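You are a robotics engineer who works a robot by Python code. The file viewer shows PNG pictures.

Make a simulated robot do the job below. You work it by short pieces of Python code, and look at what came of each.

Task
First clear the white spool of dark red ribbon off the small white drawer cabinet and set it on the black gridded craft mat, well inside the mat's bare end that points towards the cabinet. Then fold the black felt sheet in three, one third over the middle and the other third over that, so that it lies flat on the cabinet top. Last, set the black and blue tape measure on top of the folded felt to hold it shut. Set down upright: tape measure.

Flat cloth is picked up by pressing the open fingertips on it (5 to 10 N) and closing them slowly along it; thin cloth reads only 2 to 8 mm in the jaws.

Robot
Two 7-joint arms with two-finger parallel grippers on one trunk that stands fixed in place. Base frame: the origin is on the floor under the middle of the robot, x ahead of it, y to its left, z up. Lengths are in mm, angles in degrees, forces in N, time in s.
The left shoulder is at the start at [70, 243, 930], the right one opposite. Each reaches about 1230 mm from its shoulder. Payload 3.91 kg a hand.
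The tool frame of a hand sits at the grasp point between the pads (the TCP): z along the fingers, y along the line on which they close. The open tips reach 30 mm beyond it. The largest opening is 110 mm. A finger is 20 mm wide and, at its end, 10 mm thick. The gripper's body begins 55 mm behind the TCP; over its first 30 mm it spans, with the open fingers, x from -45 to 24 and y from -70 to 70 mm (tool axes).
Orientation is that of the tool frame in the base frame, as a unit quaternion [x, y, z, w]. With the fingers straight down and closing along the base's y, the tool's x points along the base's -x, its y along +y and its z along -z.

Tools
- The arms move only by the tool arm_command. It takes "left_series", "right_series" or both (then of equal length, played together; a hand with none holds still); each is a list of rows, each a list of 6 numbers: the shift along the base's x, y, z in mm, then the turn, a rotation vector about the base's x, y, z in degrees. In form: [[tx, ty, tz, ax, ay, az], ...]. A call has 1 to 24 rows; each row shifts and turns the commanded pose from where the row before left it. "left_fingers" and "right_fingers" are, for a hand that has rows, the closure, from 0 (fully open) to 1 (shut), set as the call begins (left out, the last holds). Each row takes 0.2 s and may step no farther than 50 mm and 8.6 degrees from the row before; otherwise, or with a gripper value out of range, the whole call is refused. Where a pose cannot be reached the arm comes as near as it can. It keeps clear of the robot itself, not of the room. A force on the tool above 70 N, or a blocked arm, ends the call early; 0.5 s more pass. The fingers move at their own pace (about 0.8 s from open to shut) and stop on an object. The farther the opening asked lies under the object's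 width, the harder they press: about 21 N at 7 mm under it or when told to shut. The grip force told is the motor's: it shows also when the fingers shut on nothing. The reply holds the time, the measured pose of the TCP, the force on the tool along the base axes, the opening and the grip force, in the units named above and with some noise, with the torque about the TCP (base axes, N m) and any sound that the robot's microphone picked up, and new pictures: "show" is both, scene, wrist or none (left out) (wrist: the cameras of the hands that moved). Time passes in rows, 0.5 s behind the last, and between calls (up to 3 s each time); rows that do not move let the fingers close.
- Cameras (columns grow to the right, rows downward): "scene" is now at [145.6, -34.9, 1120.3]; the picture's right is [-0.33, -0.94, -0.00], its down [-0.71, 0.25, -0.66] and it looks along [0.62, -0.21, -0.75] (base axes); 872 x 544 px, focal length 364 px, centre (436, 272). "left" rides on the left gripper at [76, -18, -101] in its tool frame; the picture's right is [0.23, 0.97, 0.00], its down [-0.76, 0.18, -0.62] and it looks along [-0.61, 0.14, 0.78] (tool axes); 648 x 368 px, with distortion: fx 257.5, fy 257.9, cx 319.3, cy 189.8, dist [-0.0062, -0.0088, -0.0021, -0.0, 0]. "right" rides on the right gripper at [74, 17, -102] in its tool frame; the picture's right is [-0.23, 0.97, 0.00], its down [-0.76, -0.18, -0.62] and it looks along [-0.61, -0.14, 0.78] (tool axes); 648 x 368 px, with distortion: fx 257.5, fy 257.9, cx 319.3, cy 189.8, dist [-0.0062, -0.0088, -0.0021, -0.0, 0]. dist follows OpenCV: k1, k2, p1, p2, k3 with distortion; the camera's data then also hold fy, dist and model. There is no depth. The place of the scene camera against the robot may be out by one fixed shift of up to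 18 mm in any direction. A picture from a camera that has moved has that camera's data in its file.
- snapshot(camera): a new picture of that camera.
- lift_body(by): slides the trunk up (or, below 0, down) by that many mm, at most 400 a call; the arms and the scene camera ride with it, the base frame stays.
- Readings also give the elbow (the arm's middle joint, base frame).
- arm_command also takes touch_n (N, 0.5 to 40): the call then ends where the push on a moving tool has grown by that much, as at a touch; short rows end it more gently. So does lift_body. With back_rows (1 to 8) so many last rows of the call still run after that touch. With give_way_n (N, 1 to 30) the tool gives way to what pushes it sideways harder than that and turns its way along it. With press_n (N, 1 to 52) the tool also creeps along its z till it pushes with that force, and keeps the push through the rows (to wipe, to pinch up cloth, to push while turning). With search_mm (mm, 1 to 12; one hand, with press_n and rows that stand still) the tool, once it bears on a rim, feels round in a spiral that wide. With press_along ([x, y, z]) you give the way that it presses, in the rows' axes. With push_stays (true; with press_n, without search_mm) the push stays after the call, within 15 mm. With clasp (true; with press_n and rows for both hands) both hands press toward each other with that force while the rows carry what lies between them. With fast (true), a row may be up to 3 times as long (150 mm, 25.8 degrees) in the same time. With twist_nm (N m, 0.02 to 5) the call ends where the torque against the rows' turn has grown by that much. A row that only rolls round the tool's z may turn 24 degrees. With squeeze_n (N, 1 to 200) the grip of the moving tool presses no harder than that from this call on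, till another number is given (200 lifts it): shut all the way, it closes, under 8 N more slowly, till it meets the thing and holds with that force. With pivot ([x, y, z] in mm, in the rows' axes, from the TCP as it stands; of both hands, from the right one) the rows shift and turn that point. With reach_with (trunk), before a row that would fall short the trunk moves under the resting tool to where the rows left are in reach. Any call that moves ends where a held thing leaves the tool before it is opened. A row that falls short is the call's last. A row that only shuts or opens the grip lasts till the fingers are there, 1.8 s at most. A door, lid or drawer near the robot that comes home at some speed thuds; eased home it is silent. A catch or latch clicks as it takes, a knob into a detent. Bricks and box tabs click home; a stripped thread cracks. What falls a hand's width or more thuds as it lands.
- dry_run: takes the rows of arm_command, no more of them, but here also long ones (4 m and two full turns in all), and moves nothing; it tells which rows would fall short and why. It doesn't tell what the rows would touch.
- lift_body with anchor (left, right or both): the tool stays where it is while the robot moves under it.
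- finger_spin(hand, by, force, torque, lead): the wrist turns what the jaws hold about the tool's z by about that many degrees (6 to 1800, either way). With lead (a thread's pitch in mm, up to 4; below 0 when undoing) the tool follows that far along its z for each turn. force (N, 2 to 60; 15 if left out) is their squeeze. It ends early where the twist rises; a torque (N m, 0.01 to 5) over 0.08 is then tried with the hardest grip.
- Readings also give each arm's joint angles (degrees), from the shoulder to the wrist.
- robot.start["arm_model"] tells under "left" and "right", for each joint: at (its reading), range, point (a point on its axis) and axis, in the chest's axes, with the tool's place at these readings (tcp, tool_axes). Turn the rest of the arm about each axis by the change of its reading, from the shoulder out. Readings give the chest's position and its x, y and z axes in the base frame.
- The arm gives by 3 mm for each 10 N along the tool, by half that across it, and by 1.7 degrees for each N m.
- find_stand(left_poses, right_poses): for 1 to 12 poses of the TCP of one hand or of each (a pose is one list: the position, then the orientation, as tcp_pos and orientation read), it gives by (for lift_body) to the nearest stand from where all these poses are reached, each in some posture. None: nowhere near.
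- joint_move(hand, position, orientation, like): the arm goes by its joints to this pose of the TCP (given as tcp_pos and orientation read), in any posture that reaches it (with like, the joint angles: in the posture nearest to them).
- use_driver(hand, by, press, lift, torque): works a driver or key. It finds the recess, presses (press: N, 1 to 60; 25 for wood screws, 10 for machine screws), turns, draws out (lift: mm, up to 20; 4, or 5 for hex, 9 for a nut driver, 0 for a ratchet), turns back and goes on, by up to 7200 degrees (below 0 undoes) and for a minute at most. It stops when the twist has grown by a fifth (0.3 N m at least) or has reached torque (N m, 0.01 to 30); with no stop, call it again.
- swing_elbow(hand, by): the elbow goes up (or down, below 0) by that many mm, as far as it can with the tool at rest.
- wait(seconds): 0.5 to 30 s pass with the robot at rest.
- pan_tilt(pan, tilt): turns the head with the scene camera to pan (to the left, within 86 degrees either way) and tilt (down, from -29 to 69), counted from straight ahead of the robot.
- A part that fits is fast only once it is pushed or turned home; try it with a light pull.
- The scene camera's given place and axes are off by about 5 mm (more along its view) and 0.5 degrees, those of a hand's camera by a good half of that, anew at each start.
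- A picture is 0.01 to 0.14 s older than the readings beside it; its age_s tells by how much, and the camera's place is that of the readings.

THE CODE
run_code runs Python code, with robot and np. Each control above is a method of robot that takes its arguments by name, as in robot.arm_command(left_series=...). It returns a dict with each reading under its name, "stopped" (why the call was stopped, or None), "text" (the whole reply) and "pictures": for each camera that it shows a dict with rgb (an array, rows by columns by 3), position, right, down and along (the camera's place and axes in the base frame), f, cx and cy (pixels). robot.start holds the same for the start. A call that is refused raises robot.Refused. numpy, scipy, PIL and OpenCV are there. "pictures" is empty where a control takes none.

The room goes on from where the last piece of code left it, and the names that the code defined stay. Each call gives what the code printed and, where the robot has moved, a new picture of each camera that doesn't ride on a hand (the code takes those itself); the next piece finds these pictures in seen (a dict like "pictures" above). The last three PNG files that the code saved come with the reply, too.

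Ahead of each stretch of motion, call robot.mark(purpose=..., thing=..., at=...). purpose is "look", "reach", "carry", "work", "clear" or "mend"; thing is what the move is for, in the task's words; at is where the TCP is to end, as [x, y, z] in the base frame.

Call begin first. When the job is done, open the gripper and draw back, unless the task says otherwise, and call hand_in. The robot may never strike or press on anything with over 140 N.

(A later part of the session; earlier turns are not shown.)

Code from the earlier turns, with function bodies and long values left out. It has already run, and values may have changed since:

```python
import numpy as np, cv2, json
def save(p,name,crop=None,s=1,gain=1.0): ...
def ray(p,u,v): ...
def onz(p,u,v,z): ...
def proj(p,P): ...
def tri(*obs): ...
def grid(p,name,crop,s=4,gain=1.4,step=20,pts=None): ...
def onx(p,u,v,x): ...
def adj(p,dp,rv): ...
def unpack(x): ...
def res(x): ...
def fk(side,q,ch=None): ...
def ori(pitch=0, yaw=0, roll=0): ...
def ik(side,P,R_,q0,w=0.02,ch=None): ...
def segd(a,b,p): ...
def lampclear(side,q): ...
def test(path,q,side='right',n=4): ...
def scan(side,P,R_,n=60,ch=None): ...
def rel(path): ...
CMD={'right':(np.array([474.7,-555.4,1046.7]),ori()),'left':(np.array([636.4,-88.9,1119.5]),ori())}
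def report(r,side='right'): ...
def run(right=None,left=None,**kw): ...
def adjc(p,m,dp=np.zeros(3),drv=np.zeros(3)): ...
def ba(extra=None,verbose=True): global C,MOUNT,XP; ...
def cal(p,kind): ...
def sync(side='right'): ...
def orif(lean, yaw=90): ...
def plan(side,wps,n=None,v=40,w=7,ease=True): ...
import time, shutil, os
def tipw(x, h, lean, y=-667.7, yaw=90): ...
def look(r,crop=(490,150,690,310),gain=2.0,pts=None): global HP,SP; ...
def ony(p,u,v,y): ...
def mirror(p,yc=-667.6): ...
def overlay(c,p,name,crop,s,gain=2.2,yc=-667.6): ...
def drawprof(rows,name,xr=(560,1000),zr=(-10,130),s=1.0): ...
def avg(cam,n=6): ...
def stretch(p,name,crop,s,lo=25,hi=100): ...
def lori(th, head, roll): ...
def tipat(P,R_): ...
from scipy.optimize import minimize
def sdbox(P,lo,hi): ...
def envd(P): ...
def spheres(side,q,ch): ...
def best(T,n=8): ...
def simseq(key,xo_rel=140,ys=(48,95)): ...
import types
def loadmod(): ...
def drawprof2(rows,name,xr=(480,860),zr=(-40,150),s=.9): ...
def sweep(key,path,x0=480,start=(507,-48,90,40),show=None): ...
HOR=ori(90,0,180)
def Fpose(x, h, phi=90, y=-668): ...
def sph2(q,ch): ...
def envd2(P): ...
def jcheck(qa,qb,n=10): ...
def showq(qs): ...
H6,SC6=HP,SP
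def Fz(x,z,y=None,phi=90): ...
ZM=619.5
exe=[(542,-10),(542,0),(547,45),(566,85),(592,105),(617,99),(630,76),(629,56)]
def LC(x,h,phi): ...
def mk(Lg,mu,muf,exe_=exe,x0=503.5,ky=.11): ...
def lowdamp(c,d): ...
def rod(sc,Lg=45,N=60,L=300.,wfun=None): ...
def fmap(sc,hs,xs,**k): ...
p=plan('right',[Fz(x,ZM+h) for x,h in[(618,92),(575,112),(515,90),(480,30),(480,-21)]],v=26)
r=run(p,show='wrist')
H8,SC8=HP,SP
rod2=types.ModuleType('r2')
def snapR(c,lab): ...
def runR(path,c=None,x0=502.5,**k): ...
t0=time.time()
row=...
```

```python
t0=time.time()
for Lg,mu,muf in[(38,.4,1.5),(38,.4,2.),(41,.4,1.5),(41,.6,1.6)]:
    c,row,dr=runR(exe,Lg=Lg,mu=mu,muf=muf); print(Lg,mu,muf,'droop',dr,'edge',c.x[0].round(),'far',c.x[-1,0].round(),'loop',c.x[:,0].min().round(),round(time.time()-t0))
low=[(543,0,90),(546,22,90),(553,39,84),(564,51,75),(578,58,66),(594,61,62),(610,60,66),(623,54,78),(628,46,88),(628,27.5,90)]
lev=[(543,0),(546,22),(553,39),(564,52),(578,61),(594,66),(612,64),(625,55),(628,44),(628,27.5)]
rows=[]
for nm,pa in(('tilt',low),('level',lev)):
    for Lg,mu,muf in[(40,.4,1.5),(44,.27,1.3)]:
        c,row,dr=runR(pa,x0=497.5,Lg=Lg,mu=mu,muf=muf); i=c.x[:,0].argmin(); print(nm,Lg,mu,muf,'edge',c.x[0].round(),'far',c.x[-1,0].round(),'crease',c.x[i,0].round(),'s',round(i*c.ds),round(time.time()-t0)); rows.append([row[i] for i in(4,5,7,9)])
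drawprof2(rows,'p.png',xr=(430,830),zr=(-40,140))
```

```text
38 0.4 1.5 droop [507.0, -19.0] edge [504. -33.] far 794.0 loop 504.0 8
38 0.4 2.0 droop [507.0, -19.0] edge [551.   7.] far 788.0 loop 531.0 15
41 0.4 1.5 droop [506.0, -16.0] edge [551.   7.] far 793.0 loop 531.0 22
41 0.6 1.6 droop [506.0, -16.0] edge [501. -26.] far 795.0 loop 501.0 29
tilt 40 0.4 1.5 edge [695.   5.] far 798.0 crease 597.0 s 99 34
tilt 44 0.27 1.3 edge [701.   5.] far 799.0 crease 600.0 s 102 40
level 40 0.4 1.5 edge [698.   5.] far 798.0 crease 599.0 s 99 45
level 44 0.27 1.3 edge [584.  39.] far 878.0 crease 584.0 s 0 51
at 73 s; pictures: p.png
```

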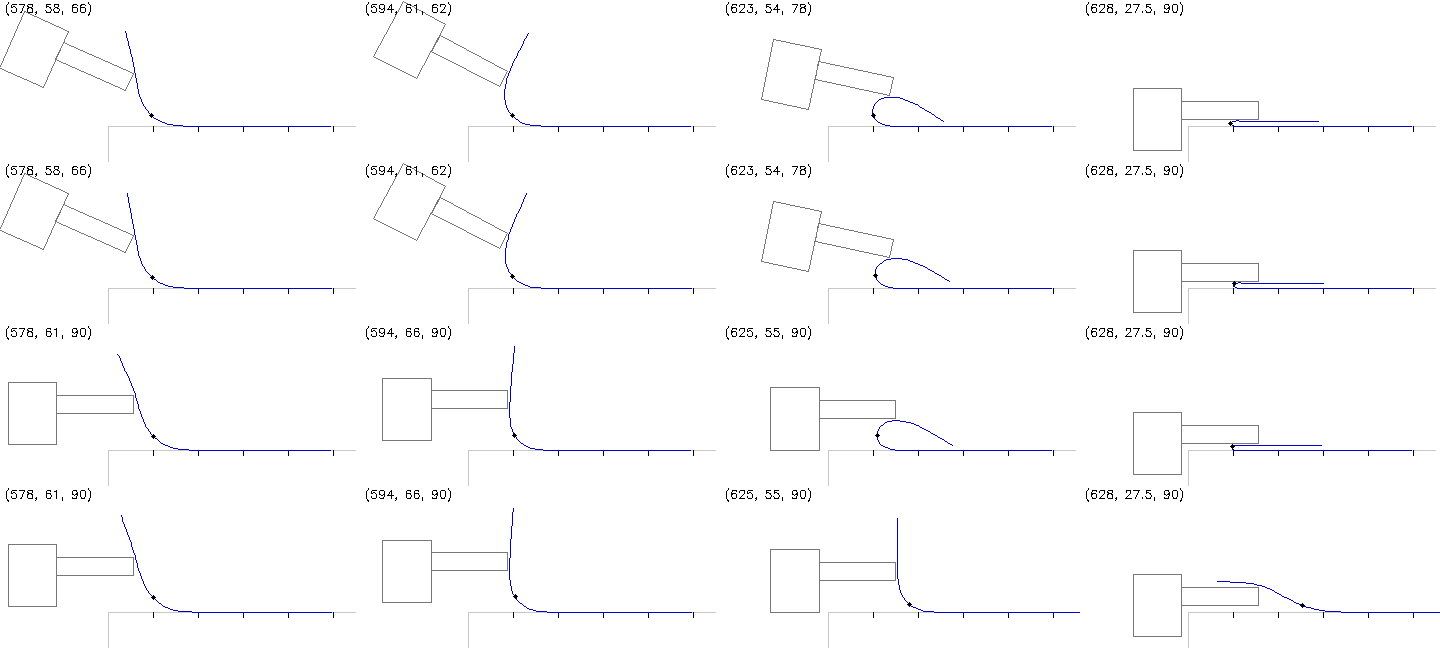

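```python
sync()
robot.mark(purpose='reach',thing='black felt sheet',at=Fz(543,597)[0].round().tolist())
p=plan('right',[Fz(492,591),Fz(505,587.5)],n=4)
r=run(p); sync()
p=[CMD['right']]+[Fz(x,z) for x,z in[(509,587.5),(513.5,589.5),(518,592),(523,594),(528,595),(533,595.5),(538,596),(543,596.5)]]
r=run(p,touch_n=4,show='wrist')
look(r,crop=(540,200,740,360))
print(robot.dry_run(right_series=rel([CMD['right']]+[Fz(x,ZM+h,phi=f) for x,h,f in low]))['text'])
```

```text
right t 73.8 stop None tcp [473.3, -671.5, 577.5] cmd [ 475.  -670.5  577.5] rot err [ 0.1 -0.   0.1] F [0.3, -0.2, -0.3] gap 110.0 grip 0.0 
  q [51.1, 102.8, -106.8, 118.8, -82.3, -56.1, -20.1] elbow [-2.2, -779.2, 978.1] chest [4.0, -1.3, 931.4]
   right joints allow a turn about the tool's z of [190.0, -150.0]
right t 75.8 stop None tcp [511.7, -670.4, 586.1] cmd [ 513.  -670.5  586.5] rot err [0.1 0.1 0.1] F [0.3, 0.3, -0.1] gap 110.0 grip 0.2 
  q [52.1, 101.1, -103.8, 117.6, -79.4, -52.7, -21.4] elbow [9.3, -780.6, 964.6] chest [4.1, -1.3, 931.4]
   right joints allow a turn about the tool's z of [190.0, -150.0]
every row is in reach
at 76 s; pictures: scene, r.png, a.png
```

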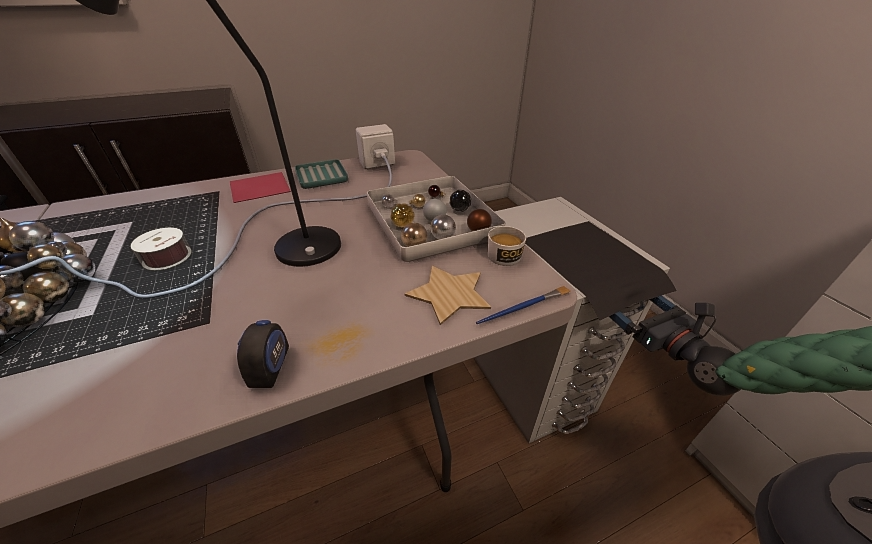

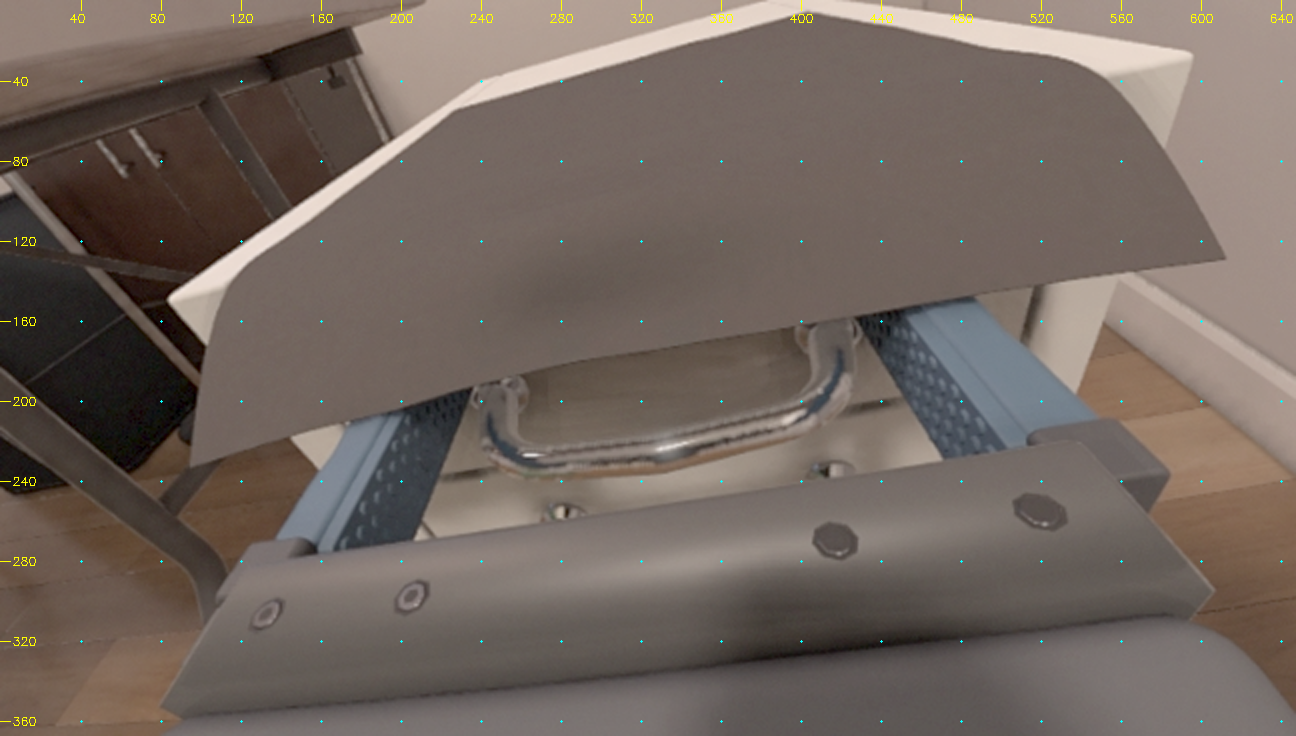

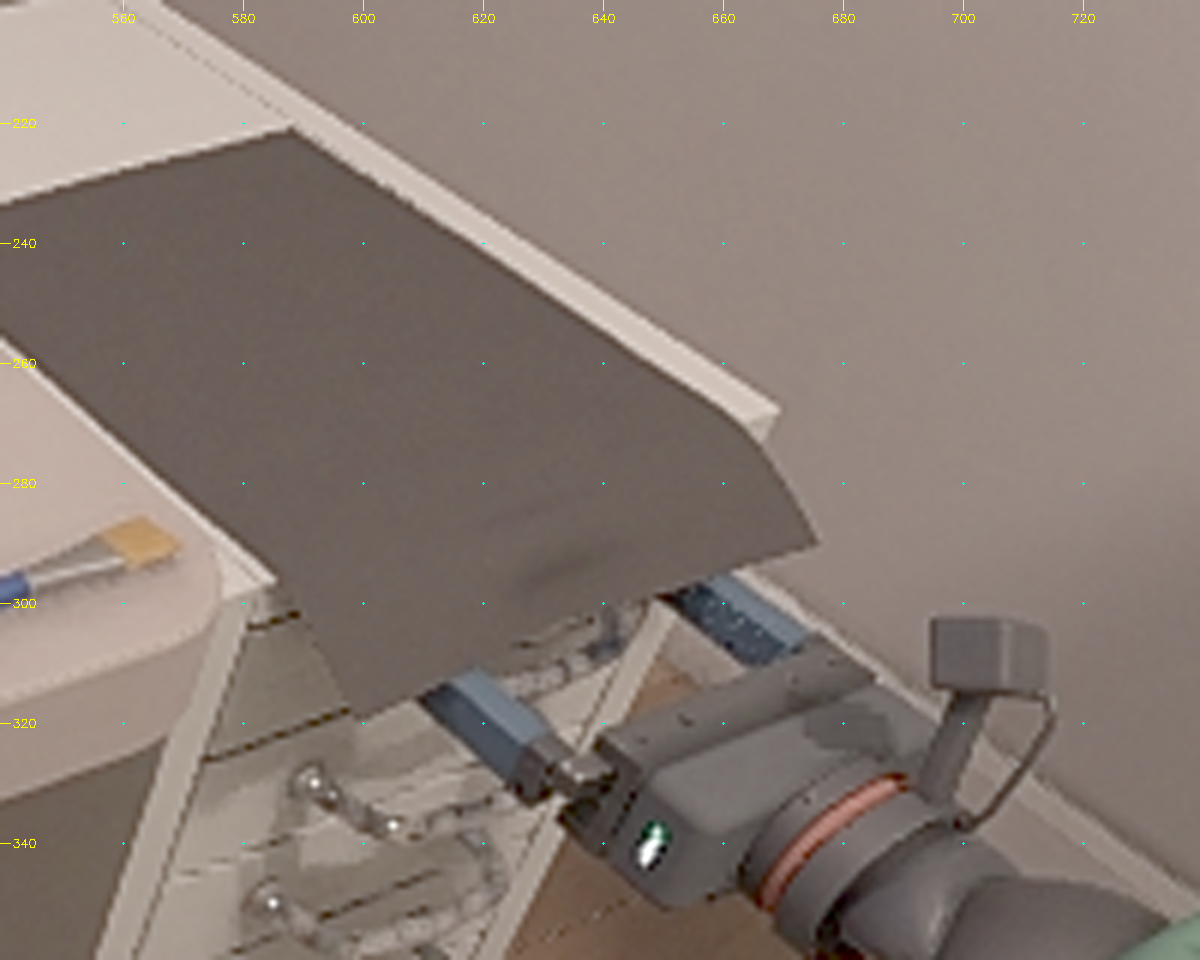

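```python
sync()
robot.mark(purpose='work',thing='black felt sheet',at=Fz(628,ZM+27)[0].round().tolist())
p=plan('right',[Fz(x,ZM+h,phi=f) for x,h,f in low[:-2]+[(628,48,90)]],v=13,w=5.5)
print(len(p)-1)
r=run(p,show='wrist')
look(r,crop=(520,180,720,340))
H9,SC9=HP,SP
```

```text
18
right t 79.8 stop None tcp [598.5, -668.8, 658.6] cmd [ 598.  -670.5  657.5] rot err [0.  0.2 0.2] F [0.2, 0.2, 1.3] gap 110.0 grip 0.1 
  q [52.5, 100.0, -91.0, 117.3, -69.7, -41.7, -26.6] elbow [22.4, -782.0, 964.4] chest [3.9, -1.2, 928.9]
   right joints allow a turn about the tool's z of [200.0, -140.0]
at 80 s; pictures: scene, r.png, a.png
```

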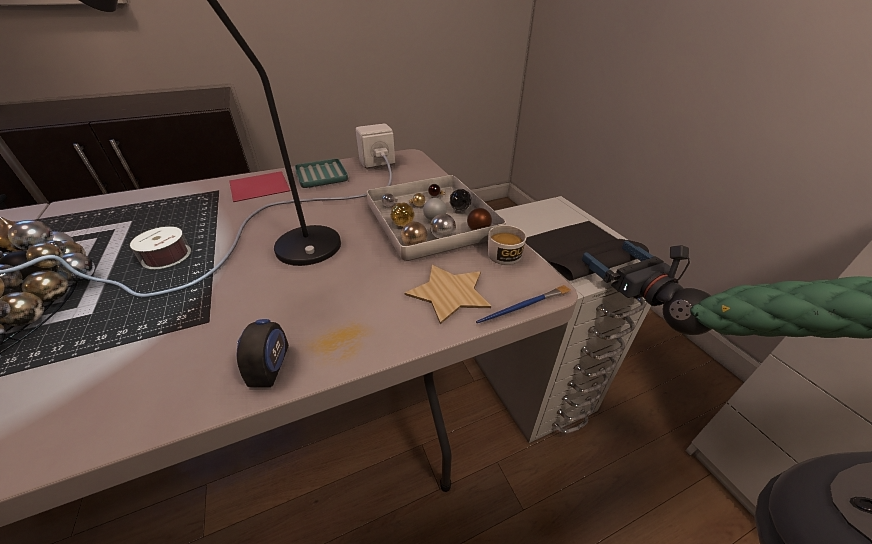

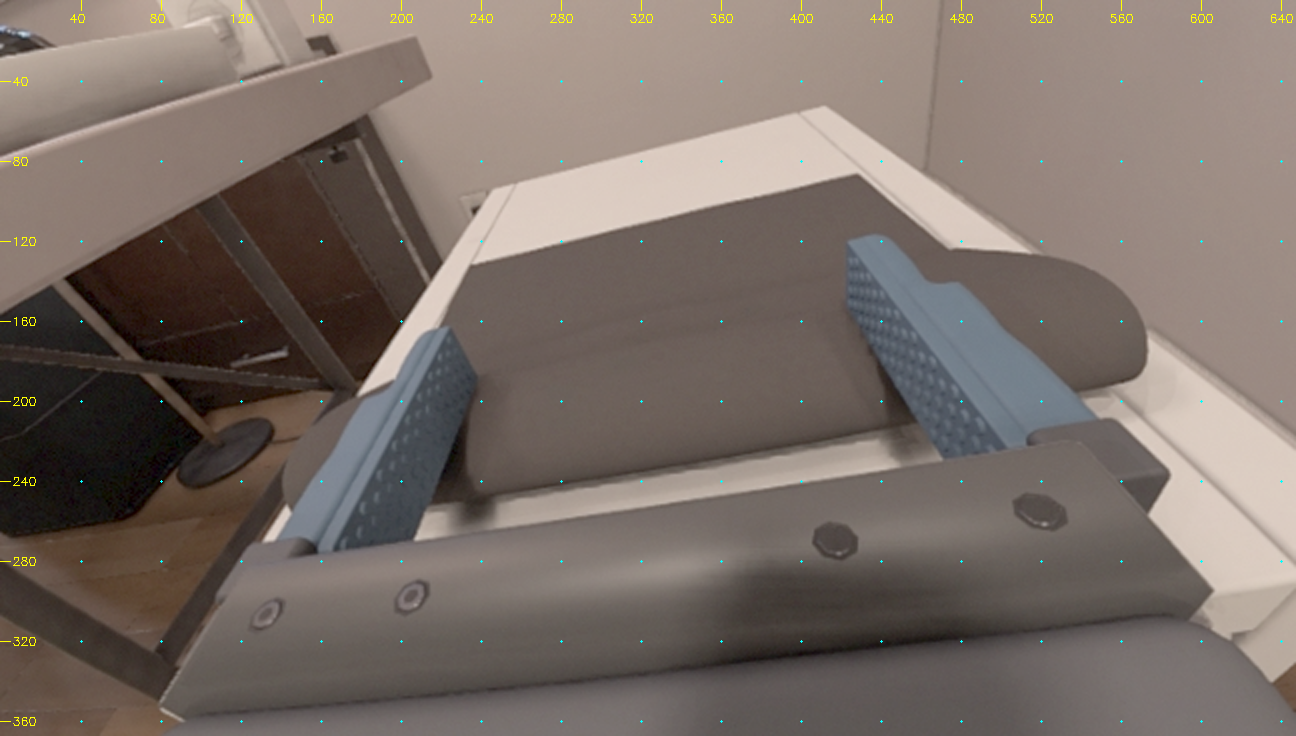

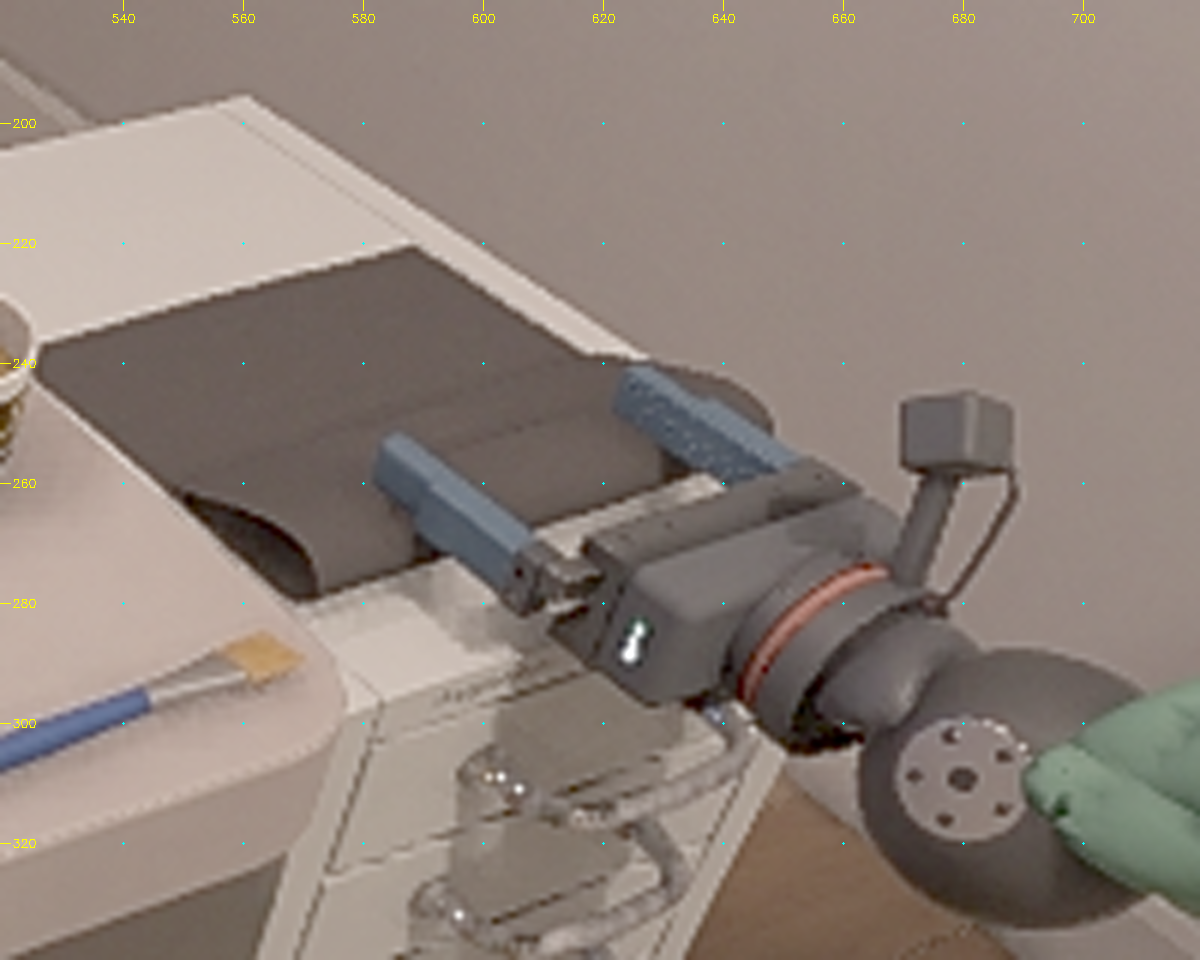

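```python
print('flap R',tri((H9,474,123.3),(SC9,617,238.3)),onz(H9,474,123.3,623).round(1),'L',onz(SC9,550,261.3,623).round(1),onz(SC9,617,238.3,623).round(1))
print('far',onz(H9,235,132,618.5).round(1),onz(H9,427.5,86,618.5).round(1),onz(SC9,589,220,ZM).round(1),'cab back',onz(H9,412,52,617).round(1),onz(H9,246,93.5,617).round(1))
print('loop',[onz(H9,u,v,628).round(1) for u,v in[(250,246.5),(340,230),(440,214)]])
stretch(H9,'r.png',(160,80,600,280),3,70,125)
```

```text
flap R (array([ 695.7, -790.1,  619.1]), [1.1, 1.1]) [ 687.  -785.3  623. ] L [ 679.4 -562.5  623. ] [ 692.9 -786.1  623. ]
far [ 788.7 -555.9  618.5] [ 795.3 -785.1  618.5] [ 799.5 -789.8  619.5] cab back [ 954.5 -812.3  617. ] [ 952.  -530.8  617. ]
loop [array([ 593.6, -622.9,  628. ]), array([ 595.3, -674.8,  628. ]), array([ 595.2, -727.1,  628. ])]
at 80 s; pictures: r.png
```

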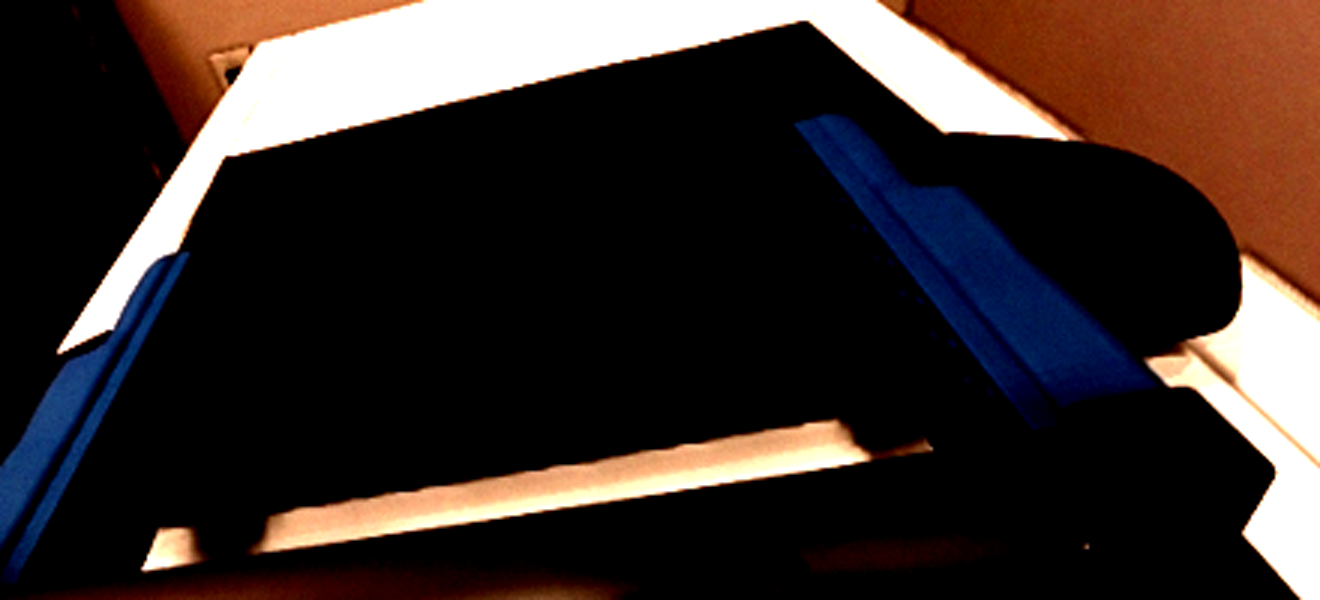

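```python
sync()
p=plan('right',[Fz(627.5,650.5)],n=4)
r=run(p); sync()
r=run([CMD['right']]*12,press_n=12,press_along=[0,0,-1],show='wrist')
print(r['right_ft_torque'])
look(r,crop=(520,180,720,340))
```

```text
right t 81.1 stop None tcp [596.9, -673.7, 640.0] cmd [ 597.5 -670.5  640.5] rot err [ 0.   0.2 -0. ] F [-0.9, 0.7, 0.9] gap 109.9 grip 0.0 
  q [51.6, 99.0, -91.8, 116.0, -71.2, -43.0, -25.4] elbow [31.7, -780.6, 958.5] chest [3.9, -1.1, 929.0]
   right joints allow a turn about the tool's z of [200.0, -140.0]
right t 83.5 stop None tcp [597.2, -673.0, 631.9] cmd [ 597.2 -673.   631.9] rot err [ 0. -0.  0.] F [-0.9, -1.7, 10.5] gap 109.9 grip 0.0 
  q [51.1, 98.3, -92.1, 115.3, -71.8, -43.9, -24.9] elbow [36.9, -784.0, 954.8] chest [3.1, -0.2, 929.8]
   left_mean force [-0.05, 0.12, -0.08]
   right_mean force [-0.51, -1.11, 8.5]
   right joints allow a turn about the tool's z of [190.0, -140.0]
[0.03, 0.01, 0.01]
at 84 s; pictures: scene, r.png, a.png
```

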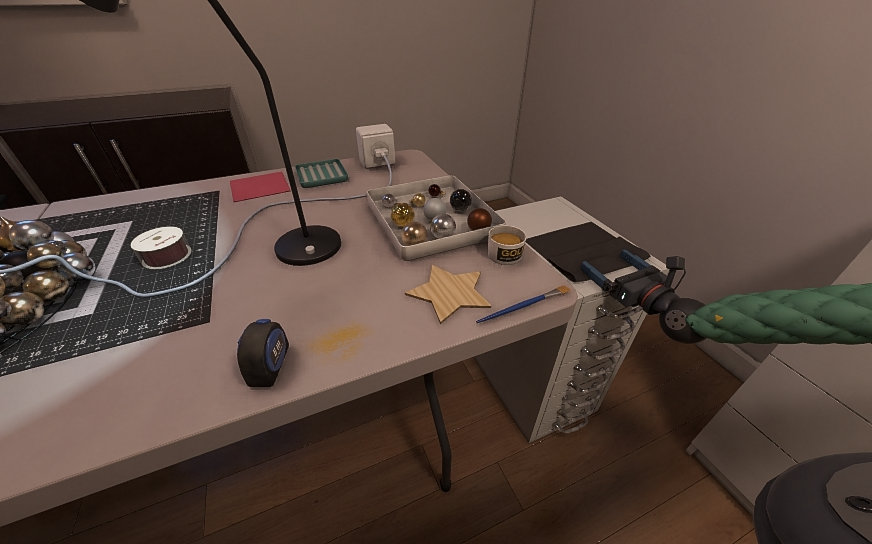

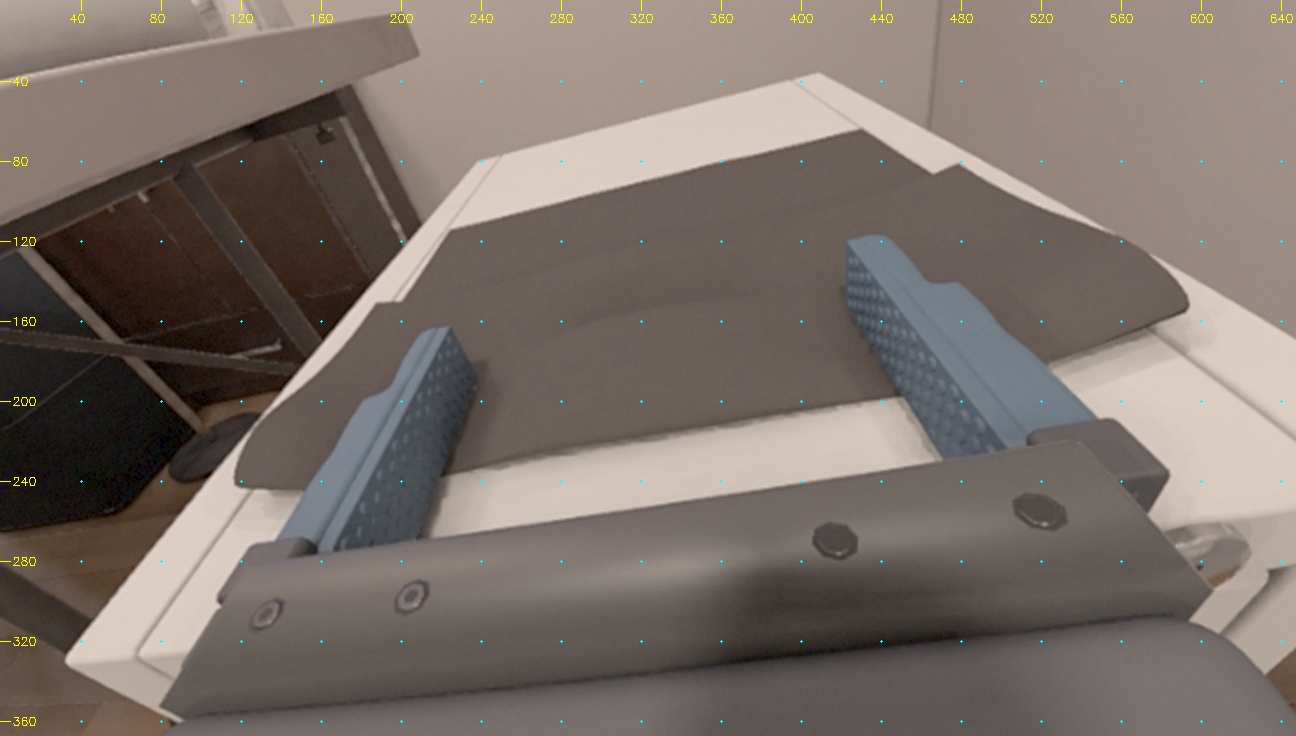

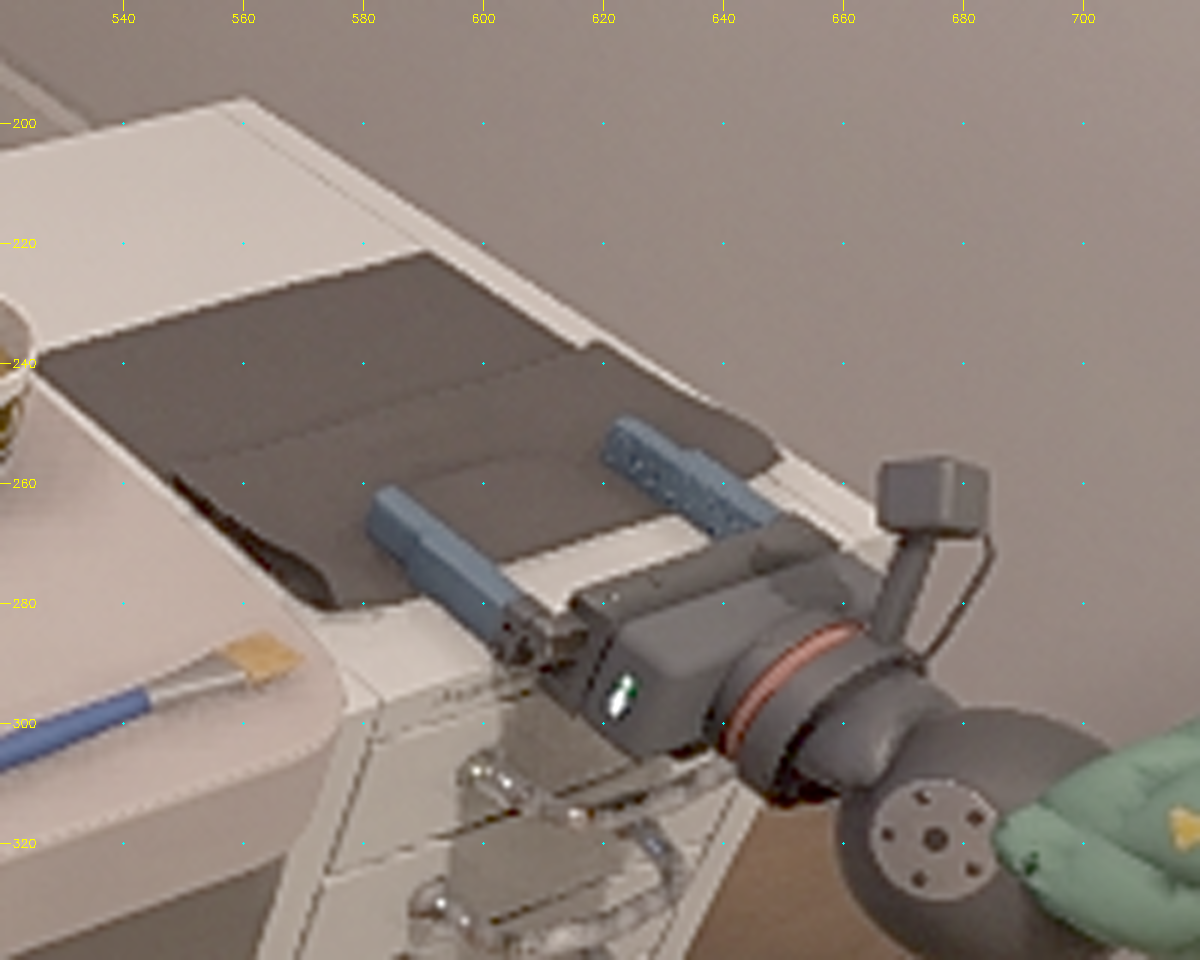

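```python
sync(); P0,R_=CMD['right']
H10,SC10=HP,SP
p=plan('right',[(P0+[0,0,34],R_)],n=5)
r=run(p,show='wrist')
look(r,crop=(520,180,720,340))
H11,SC11=HP,SP
```

```text
right t 84.8 stop None tcp [596.5, -673.9, 661.7] cmd [ 597.2 -673.   665.9] rot err [ 0.   0.3 -0. ] F [-0.3, 0.0, 0.4] gap 110.0 grip 0.1 
  q [51.7, 100.5, -89.9, 117.3, -69.7, -41.2, -26.1] elbow [18.9, -778.7, 964.8] chest [3.5, -1.1, 928.9]
   right joints allow a turn about the tool's z of [200.0, -140.0]
at 85 s; pictures: scene, r.png, a.png
```

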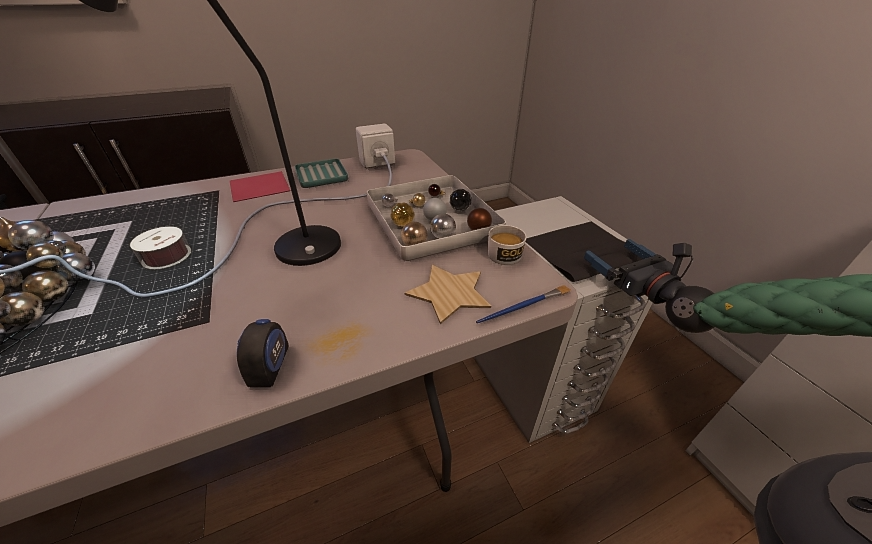

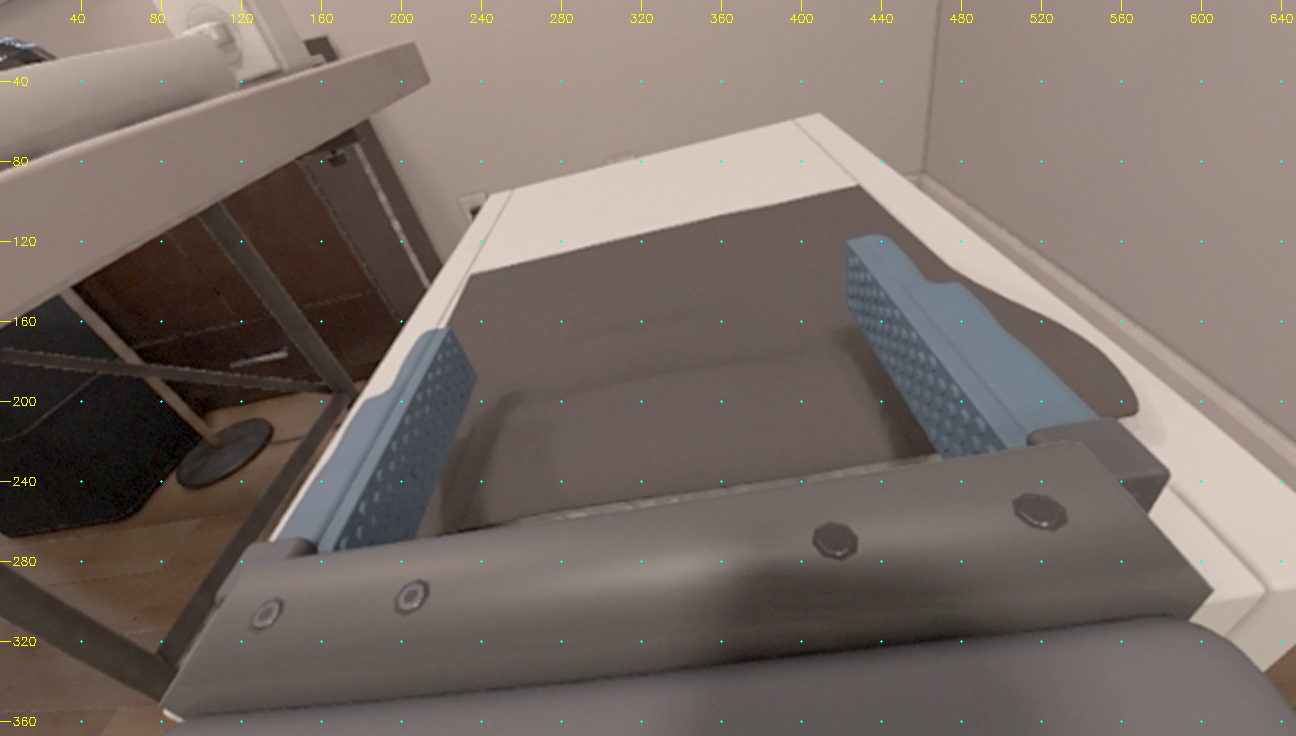

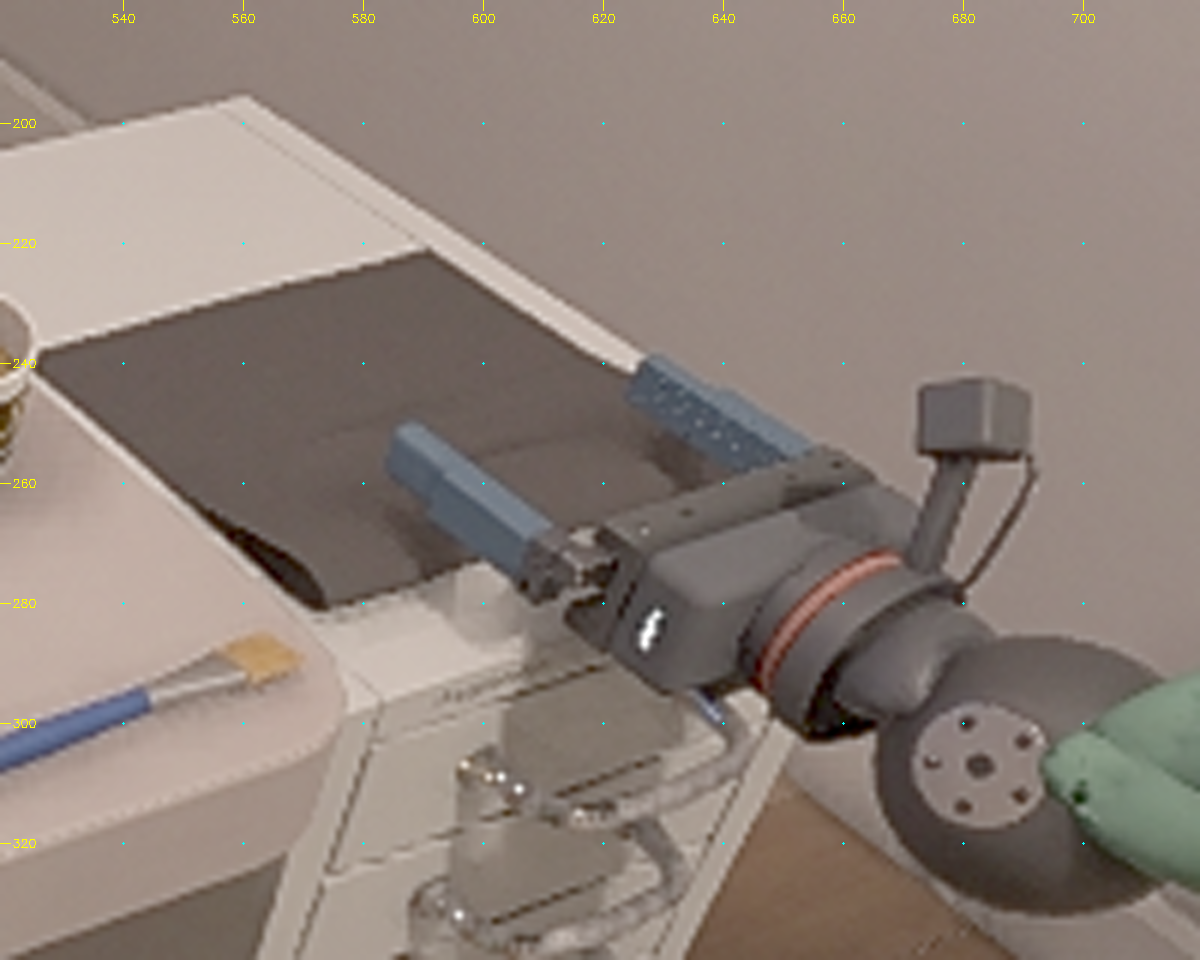

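```python
Ha=avg('right',5); Sa=avg('scene',8)
grid(Sa,'a.png',(520,225,650,295),10,step=10,gain=2.6)
grid(Ha,'r.png',(400,60,620,240),6,step=20,gain=1.6)
print('far',onz(Ha,235,137,618.5).round(1),onz(Ha,428.7,91.5,618.5).round(1),onz(Sa,591,220.7,619).round(1))
print('pressed: flap R',tri((H10,479,81.5),(SC10,618.5,236.2)),'flap L',tri((H10,187.5,151),(SC10,548.3,258.5)))
print('crease R',tri((Ha,568,205),(H10,593.5,152)),ony(Ha,568,205,-789).round(1),'L',ony(Sa,573.5,280.5,-559).round(1))
print('right side',[ony(Ha,u,v,-789).round(1).tolist() for u,v in[(474,134),(500,147),(530,161),(550,175),(563,193),(568,205)]])
print('left side',[ony(Sa,u,v,-559).round(1).tolist() for u,v in[(555,265),(562,268),(568,272),(572,277),(573.5,280.5)]])
```

```text
far [ 783.6 -559.3  618.5] [ 788.2 -788.4  618.5] [ 795.1 -793.1  619. ]
pressed: flap R (array([ 696.9, -794.4,  626.1]), [0.2, 0.2]) flap L (array([ 685.9, -561.4,  627.5]), [0.2, 0.2])
crease R (array([ 585.8, -785.3,  633.2]), [0.3, 0.3]) [ 589.6 -789.   629. ] L [ 594.4 -559.   629.8]
right side [[683.7, -789.0, 619.1], [649.3, -789.0, 627.0], [620.9, -789.0, 634.2], [605.3, -789.0, 635.7], [594.6, -789.0, 632.4], [589.6, -789.0, 629.0]]
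left side [[657.9, -559.0, 628.1], [635.3, -559.0, 635.4], [615.6, -559.0, 638.1], [601.0, -559.0, 634.7], [594.4, -559.0, 629.8]]
at 85 s; pictures: a.png, r.png
```

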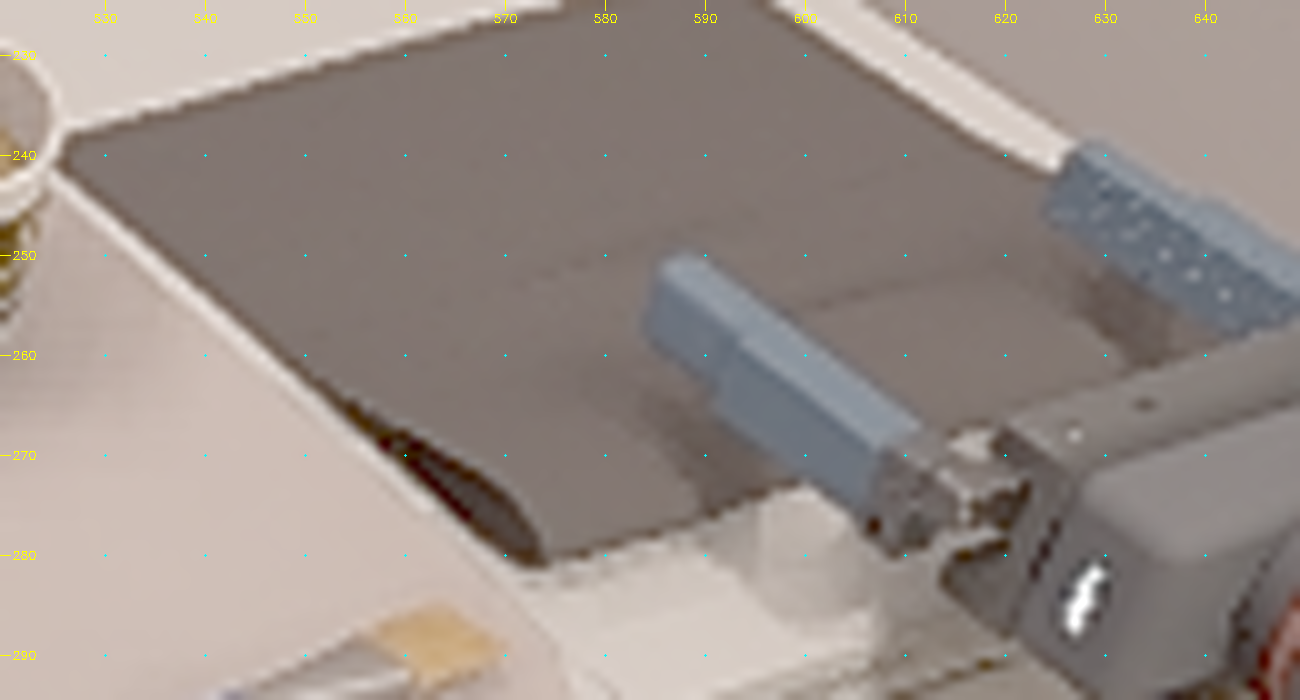

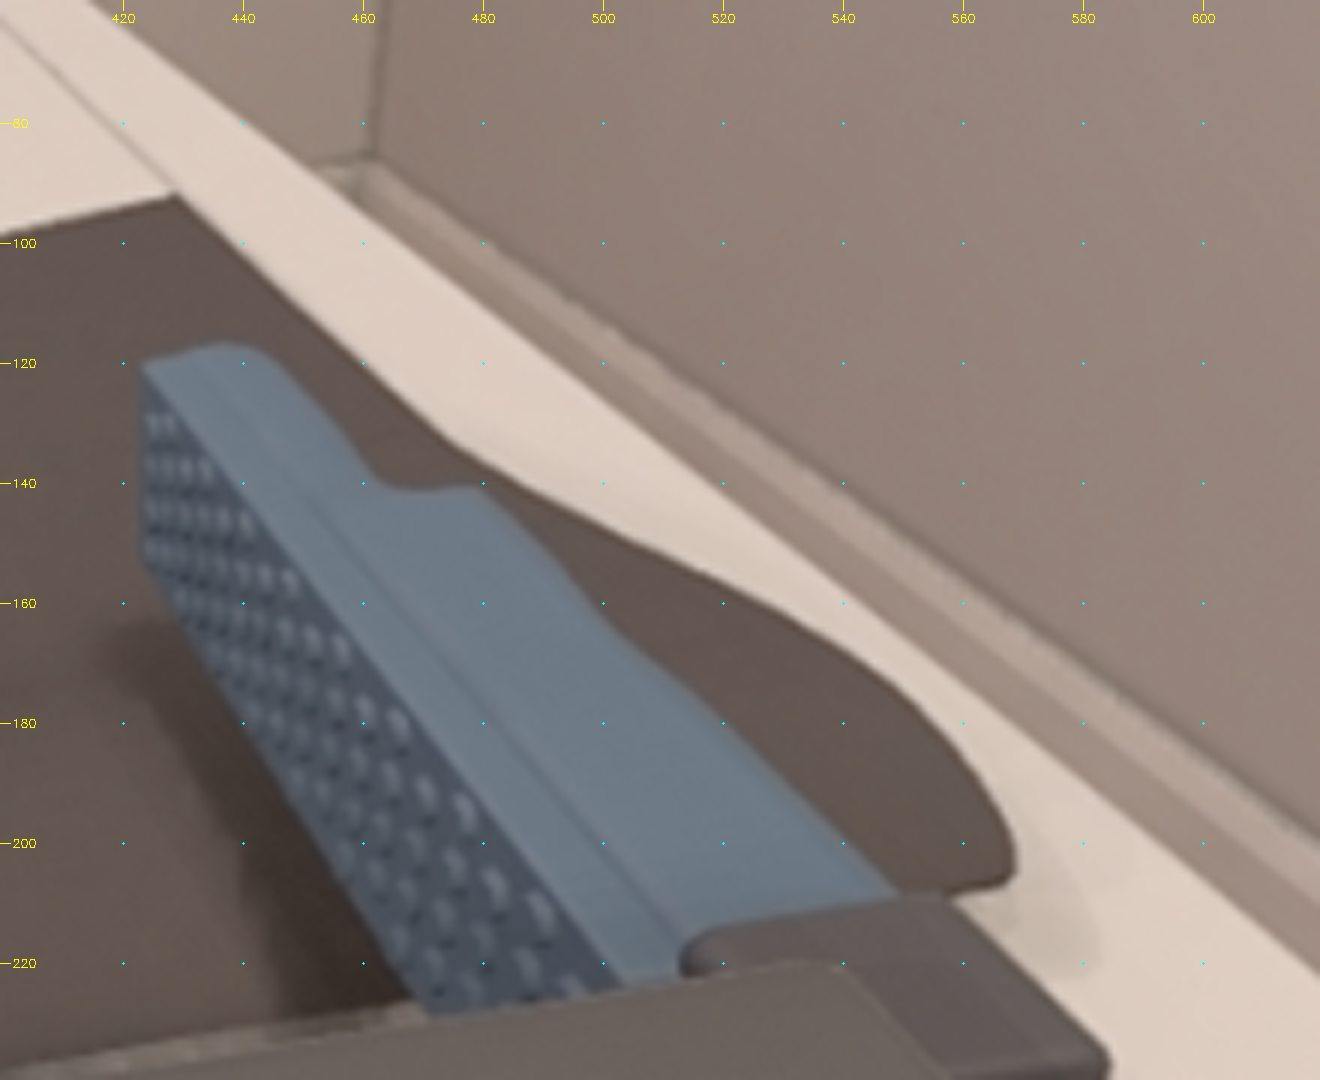

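```python
sync()
def T(x,y,z): return (np.array([x,y,z],float),HOR)
yc=-674
def presspath(x,yc,z0,zp,zh):
    yr,yl=yc-43,yc+43
    return [T(x,yc-14,z0),T(x,yr+8,z0-3),T(x,yr,zh-6),T(x,yr,zp+7),T(x,yr,zp+2),T(x,yr,zp),T(x,yr,zp),T(x,yr,zp),T(x,yr,zp+10),T(x,yr+5,zh),T(x,yc-15,zh+3),T(x,yc+15,zh+3),T(x,yl-5,zh),T(x,yl,zh-8),T(x,yl,zp+7),T(x,yl,zp+2),T(x,yl,zp),T(x,yl,zp),T(x,yl,zp)]
p=[CMD['right']]+presspath(592,yc,661,631,656)
print(robot.dry_run(right_series=rel(p))['text'])
robot.mark(purpose='work',thing='black felt sheet',at=[592,yc+43,632])
r=run(p,show='wrist')
look(r,crop=(520,180,720,340))
```

```text
every row is in reach
right t 88.7 stop None tcp [593.3, -628.3, 633.0] cmd [ 592. -631.  631.] rot err [ 0. -0. -0.] F [-0.1, -0.5, 1.3] gap 109.9 grip 0.0 
  q [48.0, 97.4, -89.7, 119.8, -66.9, -46.3, -31.8] elbow [44.9, -784.6, 950.8] chest [3.6, -1.0, 928.9]
   left_mean force [-0.18, -0.24, -0.42]
   right_mean force [0.37, -0.83, 1.4]
   right joints allow a turn about the tool's z of [200.0, -140.0]
at 89 s; pictures: scene, r.png, a.png
```

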